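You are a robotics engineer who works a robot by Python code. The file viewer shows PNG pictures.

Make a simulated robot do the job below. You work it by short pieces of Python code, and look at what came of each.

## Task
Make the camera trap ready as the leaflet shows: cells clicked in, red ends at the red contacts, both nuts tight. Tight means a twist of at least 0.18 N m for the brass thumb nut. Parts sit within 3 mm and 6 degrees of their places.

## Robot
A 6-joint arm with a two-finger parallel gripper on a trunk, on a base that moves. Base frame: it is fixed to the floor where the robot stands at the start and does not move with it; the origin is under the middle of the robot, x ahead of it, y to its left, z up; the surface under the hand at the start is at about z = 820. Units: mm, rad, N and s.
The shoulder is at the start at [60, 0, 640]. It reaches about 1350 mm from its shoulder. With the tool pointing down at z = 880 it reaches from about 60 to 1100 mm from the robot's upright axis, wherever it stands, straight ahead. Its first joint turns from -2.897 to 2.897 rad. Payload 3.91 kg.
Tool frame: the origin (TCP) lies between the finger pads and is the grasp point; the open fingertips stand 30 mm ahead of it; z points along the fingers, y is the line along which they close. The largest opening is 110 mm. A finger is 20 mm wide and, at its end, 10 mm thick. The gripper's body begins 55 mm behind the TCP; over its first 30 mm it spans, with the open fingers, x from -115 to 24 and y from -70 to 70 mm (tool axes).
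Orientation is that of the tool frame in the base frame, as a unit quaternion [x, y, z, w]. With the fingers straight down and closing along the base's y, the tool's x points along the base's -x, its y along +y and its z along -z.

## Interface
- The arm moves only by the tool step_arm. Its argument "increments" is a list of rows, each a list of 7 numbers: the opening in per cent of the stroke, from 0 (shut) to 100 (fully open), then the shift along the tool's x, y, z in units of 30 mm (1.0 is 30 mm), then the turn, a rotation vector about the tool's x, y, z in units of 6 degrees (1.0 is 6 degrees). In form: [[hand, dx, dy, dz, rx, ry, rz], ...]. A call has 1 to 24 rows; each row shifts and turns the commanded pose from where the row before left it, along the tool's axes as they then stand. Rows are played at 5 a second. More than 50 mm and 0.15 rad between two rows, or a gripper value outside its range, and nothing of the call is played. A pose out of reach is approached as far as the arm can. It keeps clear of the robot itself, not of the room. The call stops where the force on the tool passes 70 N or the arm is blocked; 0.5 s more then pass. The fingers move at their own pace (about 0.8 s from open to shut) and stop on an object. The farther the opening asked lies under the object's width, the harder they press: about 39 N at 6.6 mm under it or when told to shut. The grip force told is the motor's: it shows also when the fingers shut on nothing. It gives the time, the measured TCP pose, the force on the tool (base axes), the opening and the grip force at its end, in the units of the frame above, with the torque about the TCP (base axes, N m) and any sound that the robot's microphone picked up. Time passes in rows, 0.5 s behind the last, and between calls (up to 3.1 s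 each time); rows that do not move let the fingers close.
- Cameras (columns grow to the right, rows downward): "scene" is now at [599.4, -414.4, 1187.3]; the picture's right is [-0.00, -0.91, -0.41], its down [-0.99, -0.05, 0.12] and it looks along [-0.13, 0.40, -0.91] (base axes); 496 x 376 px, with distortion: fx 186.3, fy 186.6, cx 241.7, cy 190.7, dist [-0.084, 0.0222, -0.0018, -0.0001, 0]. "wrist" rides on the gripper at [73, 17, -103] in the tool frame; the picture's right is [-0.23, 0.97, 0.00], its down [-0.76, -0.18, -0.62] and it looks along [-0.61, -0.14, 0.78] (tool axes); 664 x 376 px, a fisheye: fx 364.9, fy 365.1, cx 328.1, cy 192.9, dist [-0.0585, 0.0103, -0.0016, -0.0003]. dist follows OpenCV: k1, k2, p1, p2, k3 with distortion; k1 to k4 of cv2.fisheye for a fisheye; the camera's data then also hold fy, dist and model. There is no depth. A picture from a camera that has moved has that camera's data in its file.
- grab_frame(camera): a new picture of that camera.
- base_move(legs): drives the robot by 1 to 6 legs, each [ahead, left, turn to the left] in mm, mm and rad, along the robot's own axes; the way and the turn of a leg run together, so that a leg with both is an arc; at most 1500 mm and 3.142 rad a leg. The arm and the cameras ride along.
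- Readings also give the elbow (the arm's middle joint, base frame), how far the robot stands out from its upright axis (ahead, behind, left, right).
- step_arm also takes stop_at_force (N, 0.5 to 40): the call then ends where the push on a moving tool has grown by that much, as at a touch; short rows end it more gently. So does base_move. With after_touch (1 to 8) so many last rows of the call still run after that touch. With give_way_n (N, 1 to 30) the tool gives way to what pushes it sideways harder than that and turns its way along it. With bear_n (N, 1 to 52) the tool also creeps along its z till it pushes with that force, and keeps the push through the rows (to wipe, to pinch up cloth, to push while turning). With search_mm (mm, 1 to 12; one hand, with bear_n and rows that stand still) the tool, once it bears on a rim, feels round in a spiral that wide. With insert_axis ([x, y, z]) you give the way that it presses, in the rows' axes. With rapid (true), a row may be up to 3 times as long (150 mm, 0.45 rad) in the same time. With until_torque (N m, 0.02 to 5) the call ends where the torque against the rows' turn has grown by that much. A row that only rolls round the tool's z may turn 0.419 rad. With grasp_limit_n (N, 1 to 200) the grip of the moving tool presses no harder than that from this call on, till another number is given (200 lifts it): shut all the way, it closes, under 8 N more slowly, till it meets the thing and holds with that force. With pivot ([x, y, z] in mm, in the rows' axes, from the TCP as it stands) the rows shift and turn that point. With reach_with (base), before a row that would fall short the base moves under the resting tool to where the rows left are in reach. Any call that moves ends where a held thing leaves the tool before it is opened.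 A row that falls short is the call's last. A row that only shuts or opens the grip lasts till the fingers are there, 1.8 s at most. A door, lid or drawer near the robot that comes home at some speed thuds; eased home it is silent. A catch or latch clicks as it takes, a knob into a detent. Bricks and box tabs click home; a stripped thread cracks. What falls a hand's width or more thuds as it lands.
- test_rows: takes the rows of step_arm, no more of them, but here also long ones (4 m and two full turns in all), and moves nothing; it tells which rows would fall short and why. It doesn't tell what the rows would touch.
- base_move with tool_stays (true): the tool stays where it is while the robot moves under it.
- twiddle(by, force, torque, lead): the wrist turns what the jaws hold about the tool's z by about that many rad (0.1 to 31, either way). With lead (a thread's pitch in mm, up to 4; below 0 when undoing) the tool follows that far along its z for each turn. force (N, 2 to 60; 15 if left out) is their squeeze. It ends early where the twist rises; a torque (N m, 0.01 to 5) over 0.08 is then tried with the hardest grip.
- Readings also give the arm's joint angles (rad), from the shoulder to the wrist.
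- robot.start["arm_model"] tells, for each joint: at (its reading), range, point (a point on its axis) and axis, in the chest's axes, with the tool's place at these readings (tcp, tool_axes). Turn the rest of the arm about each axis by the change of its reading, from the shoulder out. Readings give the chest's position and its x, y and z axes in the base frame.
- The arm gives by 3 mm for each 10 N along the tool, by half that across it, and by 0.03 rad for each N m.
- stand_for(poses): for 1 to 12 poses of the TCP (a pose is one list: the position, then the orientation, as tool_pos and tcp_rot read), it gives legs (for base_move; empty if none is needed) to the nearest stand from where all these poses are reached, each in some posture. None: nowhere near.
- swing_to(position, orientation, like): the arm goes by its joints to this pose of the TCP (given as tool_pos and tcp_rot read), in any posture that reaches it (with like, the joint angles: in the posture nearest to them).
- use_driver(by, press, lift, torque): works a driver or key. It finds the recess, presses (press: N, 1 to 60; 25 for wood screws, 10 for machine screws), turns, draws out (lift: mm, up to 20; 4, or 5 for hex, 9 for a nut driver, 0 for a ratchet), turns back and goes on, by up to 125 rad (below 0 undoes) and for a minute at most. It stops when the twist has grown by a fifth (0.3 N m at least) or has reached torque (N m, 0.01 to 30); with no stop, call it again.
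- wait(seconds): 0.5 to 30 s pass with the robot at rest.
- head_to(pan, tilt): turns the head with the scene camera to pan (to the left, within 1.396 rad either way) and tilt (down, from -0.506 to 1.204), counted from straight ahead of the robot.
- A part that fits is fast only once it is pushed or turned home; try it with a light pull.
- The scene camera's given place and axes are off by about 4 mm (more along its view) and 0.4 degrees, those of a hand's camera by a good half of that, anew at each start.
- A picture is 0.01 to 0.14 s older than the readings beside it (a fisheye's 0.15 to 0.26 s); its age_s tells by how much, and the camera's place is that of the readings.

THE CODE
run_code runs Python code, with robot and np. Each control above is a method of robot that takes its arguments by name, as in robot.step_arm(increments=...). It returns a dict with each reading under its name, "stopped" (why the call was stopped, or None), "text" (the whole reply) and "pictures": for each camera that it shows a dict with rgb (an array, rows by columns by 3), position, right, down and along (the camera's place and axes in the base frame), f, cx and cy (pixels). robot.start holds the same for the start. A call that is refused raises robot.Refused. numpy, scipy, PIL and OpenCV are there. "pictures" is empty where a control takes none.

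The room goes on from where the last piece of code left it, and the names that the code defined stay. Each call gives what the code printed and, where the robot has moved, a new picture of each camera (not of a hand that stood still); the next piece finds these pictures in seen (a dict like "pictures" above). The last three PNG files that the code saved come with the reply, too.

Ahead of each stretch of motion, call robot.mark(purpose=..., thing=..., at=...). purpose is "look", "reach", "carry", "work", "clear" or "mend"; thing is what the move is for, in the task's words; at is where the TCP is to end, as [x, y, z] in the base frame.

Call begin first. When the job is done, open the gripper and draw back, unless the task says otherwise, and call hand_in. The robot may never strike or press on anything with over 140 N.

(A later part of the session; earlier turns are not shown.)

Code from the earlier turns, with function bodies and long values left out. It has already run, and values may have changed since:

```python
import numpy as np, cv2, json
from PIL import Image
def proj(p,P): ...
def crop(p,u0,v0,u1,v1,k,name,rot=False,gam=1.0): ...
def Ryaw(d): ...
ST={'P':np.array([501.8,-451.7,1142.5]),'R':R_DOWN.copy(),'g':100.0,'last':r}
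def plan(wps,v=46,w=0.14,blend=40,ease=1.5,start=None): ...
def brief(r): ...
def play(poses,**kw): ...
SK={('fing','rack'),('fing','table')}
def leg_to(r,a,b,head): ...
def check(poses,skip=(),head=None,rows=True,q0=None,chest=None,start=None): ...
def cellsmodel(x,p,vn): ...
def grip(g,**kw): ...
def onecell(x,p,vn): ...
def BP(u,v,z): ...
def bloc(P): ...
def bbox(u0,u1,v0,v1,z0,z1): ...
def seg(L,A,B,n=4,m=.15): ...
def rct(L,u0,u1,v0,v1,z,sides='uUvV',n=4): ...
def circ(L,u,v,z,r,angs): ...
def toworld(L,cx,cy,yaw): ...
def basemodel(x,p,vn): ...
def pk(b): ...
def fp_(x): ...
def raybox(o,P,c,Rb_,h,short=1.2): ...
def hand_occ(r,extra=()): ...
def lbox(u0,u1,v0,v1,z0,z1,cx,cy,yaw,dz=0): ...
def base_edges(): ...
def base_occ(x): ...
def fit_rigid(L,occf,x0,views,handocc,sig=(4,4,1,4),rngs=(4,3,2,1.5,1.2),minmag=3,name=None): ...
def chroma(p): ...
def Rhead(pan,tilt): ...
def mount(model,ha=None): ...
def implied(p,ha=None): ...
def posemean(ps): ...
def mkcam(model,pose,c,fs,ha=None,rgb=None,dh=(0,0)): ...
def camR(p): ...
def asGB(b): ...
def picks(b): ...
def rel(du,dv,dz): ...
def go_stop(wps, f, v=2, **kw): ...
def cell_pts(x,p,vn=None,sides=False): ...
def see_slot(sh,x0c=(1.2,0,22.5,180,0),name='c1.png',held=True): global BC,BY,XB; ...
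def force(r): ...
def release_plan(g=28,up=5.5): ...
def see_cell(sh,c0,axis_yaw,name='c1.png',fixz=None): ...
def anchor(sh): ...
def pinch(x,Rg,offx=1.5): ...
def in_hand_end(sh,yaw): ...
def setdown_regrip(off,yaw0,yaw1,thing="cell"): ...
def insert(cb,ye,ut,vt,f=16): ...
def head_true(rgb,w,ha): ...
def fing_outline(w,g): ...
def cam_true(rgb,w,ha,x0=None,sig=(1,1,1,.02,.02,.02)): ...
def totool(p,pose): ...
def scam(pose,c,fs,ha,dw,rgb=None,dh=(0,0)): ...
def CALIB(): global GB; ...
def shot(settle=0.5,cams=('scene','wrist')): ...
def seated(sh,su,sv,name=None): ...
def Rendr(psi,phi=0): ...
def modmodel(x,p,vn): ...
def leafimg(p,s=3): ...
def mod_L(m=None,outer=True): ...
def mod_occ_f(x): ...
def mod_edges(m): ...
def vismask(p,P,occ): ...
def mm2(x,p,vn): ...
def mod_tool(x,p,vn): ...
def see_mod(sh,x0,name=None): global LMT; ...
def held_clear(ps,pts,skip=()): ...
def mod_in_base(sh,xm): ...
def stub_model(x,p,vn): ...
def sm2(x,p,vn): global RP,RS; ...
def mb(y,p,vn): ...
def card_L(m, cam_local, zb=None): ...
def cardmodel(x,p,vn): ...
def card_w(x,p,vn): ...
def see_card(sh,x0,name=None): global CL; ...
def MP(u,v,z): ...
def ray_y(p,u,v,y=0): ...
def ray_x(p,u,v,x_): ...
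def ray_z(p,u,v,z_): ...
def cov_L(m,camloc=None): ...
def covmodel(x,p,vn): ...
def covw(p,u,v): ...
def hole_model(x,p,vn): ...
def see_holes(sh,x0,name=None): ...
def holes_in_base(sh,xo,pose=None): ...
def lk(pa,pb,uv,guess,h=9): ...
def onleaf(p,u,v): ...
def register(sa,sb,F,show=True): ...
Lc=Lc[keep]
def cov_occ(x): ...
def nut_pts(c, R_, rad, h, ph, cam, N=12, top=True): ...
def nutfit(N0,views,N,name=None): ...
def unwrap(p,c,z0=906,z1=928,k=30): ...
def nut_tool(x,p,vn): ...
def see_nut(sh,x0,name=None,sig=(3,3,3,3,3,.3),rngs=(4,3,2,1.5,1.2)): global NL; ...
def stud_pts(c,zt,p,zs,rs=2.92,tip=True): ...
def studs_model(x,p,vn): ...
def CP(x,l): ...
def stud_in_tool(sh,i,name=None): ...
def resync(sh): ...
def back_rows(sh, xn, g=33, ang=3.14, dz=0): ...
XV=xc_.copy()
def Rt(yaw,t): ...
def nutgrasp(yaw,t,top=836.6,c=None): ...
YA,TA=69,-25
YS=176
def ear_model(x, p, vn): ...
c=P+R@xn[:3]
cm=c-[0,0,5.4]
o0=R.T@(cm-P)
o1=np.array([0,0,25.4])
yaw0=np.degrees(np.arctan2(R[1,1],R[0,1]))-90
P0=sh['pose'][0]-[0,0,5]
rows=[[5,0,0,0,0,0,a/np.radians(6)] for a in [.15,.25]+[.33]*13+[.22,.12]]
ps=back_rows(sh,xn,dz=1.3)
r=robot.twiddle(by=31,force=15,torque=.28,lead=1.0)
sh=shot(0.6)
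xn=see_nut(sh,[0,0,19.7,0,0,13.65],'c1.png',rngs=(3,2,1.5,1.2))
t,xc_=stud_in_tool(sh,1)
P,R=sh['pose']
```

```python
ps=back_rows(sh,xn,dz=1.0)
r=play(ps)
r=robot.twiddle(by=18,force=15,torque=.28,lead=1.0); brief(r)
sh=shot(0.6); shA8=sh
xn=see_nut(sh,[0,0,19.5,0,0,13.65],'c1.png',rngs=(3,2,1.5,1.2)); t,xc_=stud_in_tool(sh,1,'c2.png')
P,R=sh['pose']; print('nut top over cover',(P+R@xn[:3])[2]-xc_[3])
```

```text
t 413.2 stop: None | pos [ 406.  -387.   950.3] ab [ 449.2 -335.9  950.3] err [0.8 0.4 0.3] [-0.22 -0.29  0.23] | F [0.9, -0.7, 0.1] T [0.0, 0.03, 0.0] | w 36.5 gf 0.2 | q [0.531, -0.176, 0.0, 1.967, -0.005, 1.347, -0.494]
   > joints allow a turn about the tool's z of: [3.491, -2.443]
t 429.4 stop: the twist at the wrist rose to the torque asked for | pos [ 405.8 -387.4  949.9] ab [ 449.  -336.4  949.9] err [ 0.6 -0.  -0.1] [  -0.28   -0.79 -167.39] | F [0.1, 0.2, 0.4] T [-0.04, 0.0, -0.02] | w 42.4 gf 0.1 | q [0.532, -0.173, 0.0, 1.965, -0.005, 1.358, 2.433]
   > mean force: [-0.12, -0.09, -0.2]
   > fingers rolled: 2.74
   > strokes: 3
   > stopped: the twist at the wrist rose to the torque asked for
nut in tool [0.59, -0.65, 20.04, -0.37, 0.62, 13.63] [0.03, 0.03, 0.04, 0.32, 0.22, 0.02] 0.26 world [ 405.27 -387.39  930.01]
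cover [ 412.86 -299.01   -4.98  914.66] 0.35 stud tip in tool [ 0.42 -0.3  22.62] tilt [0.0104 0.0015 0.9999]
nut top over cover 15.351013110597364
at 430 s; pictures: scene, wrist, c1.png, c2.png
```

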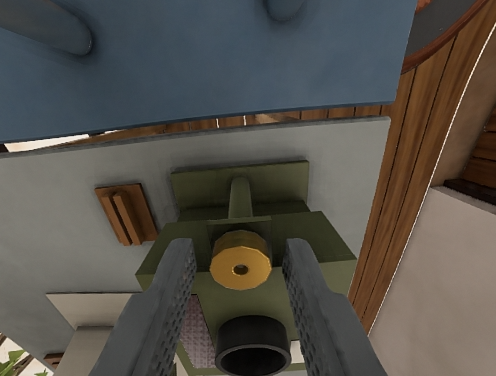

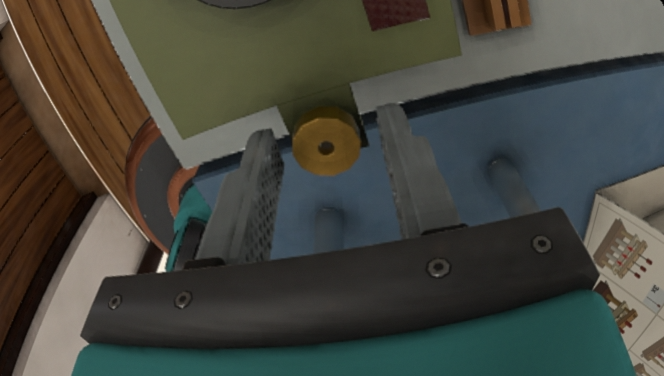

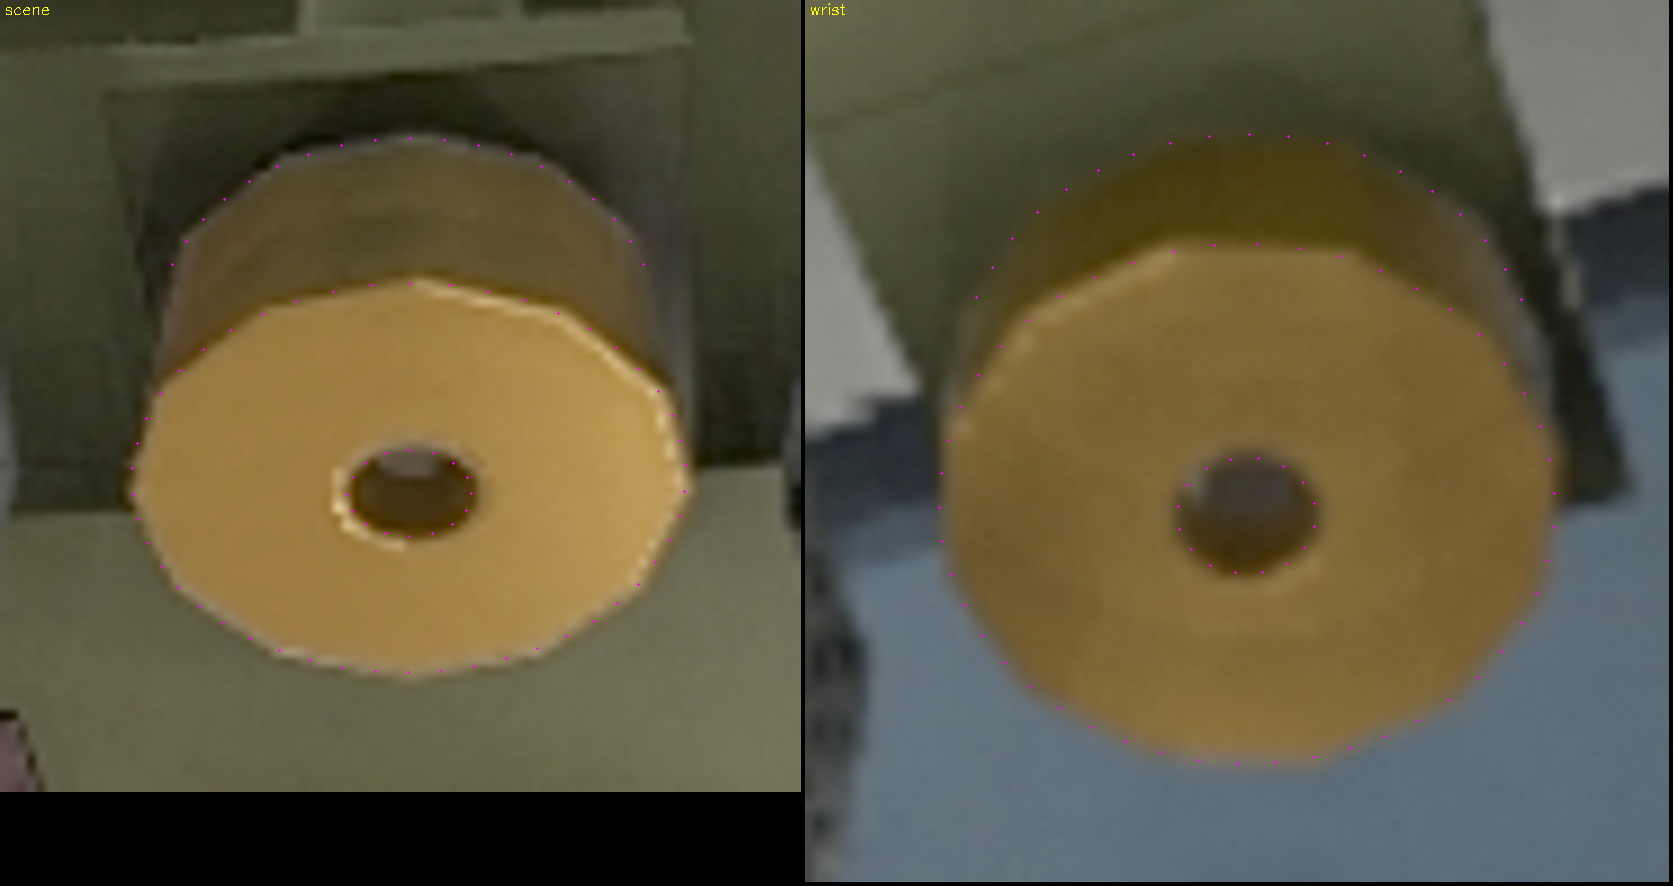

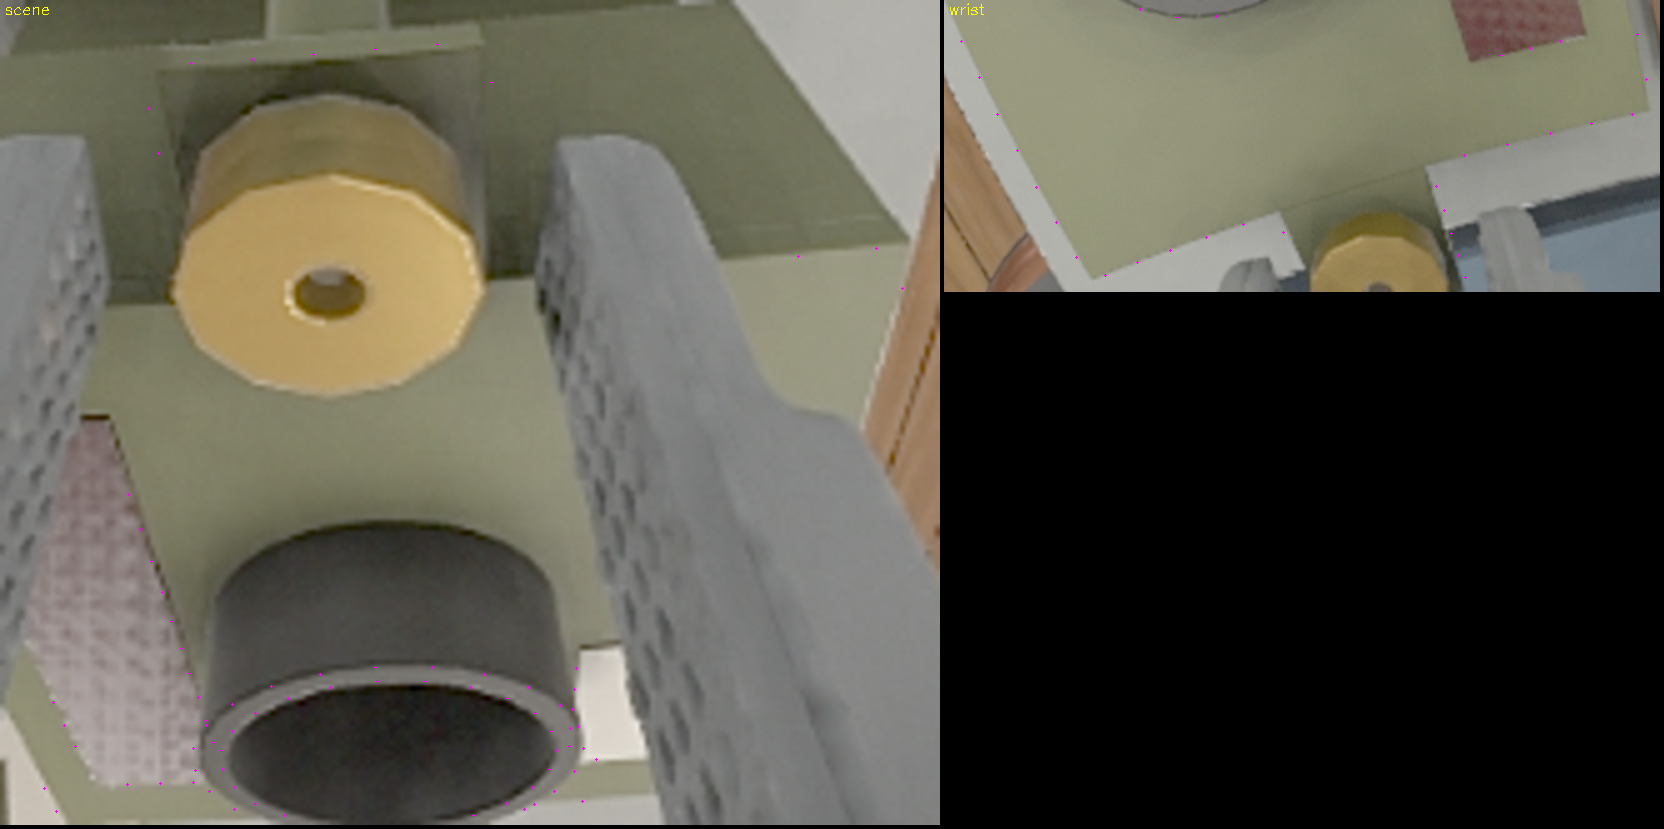

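```python
resync(sh); ST['g']=38; P0=ST['P'].copy(); Pe=P0+[-25,-5,135]
ps=plan([(P0+[0,0,45],None,38),(Pe,None,80)],blend=25,v=34,ease=1.5)
check(ps,SK|{'nutA','studR','earsOn','covOn'})
robot.mark(purpose='clear',thing='second brass thumb nut',at=Pe.round().tolist())
r=play(ps)
sh=shot(0.6); shE=sh
xc_,md2,nv=fit_rigid(Lc,cov_occ,XV,sh['w'],hand_occ(sh['r'])); print(xc_.round(2),md2,nv)
a=np.hstack([sh['w']['scene']['rgb'],sh['w']['wrist']['rgb']]); a=(255*(a/255.)**.75).astype(np.uint8)
Image.fromarray(a).resize((1972,639),Image.BICUBIC).save('c1.png')
u,v=proj(sh['w']['scene'],BP(0,0,900)).astype(int); crop(sh['w']['scene'],max(u-90,0),max(v-100,0),u+90,min(v+90,376),5,'c2.png',gam=.7)
```

```text
6 rows; joint margin 0.4 q end [ 0.5  -0.21  0.    1.75 -0.    1.61  2.46] | [(50.8, 'fing', 'hoodOn', 0), (60.1, 'fing', 'wallR', 0), (64.6, 'head', 'pipes', 0), (90.7, 'body', 'hoodOn', 0), (100.9, 'fing', 'pipes', 0), (103.2, 'fing', 'plate', 0)]
   test: every row is in reach
t 431.8 stop: None | pos [ 382.  -392.8 1085.8] ab [ 426.  -344.6 1085.8] err [1.1 0.1 0.7] [-0.06  0.03 -0.01] | F [-0.1, 0.2, -0.6] T [-0.02, -0.01, -0.01] | w 87.5 gf 0.1 | q [0.504, -0.213, 0.0, 1.754, -0.007, 1.609, 2.459]
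   > joints allow a turn about the tool's z of: [0.524, -5.411]
[ 413.5  -297.98   -5.03  913.88] 0.2228366419610097 {'scene': 168, 'wrist': 23}
at 432 s; pictures: scene, wrist, c1.png, c2.png
```

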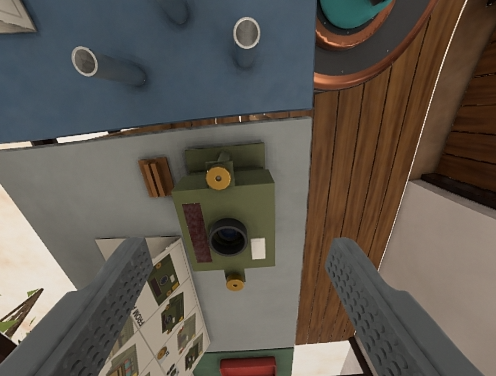

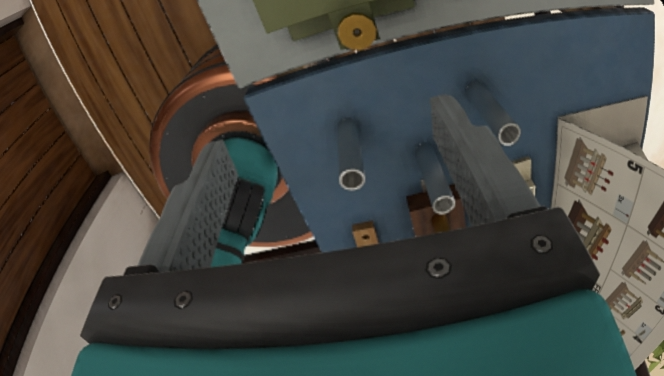

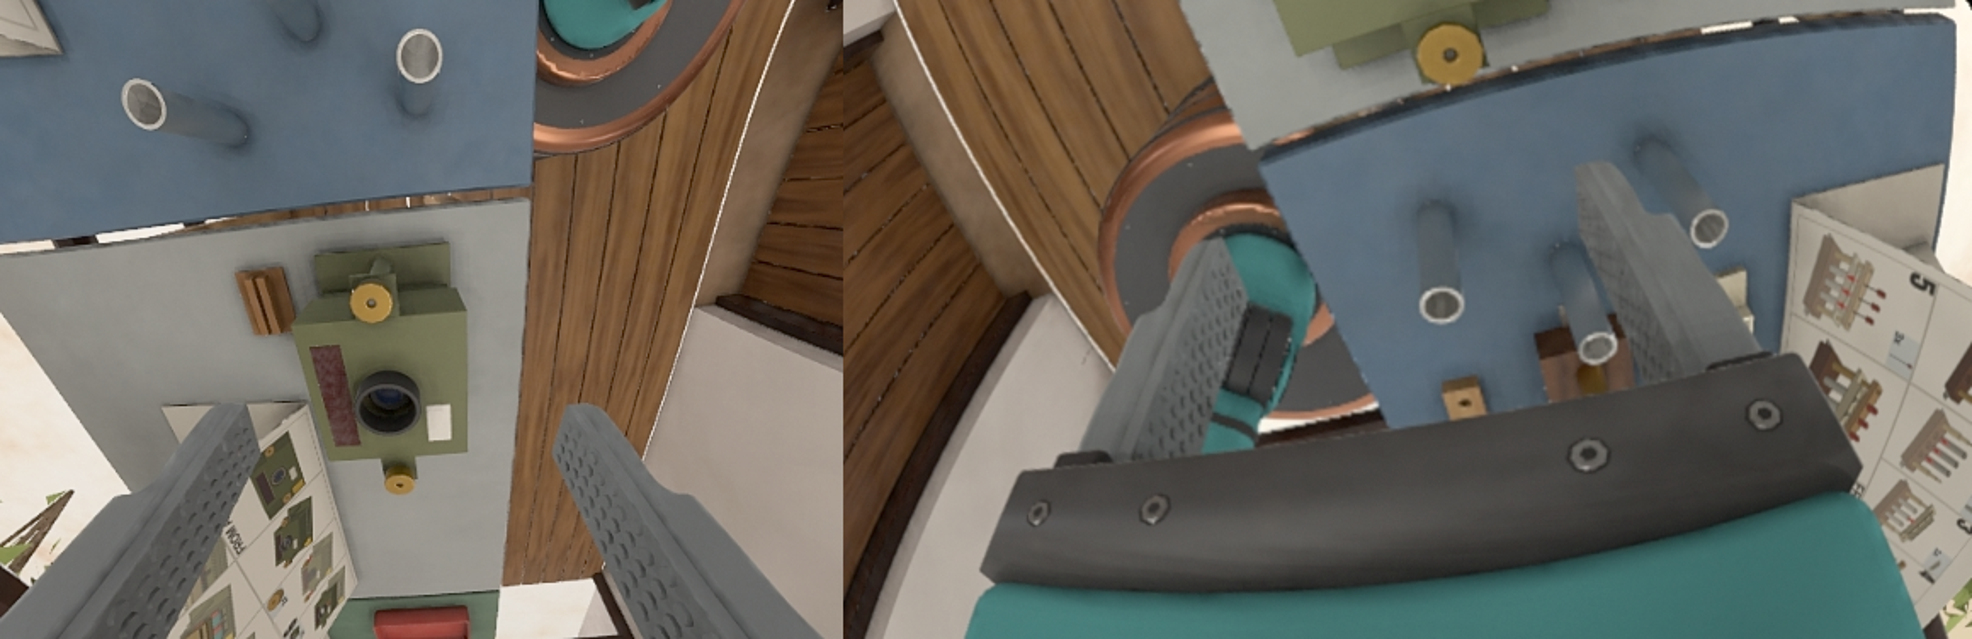

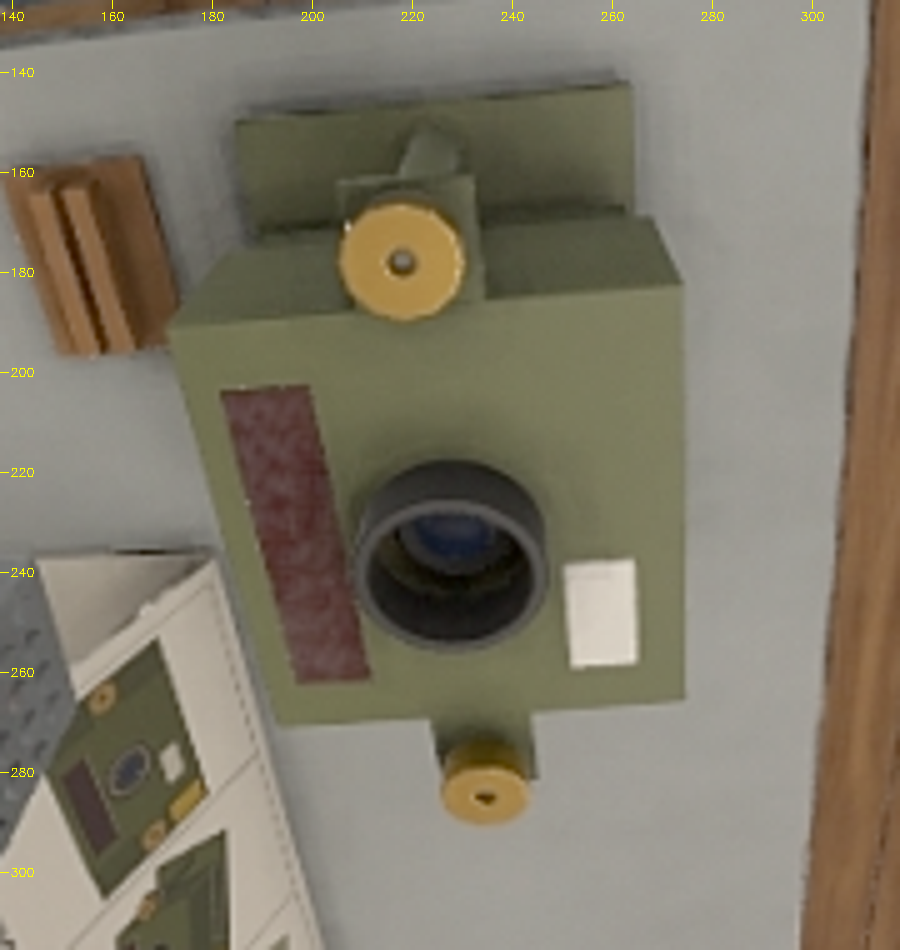

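Request:
hand_in()

```text
Handed in.
```

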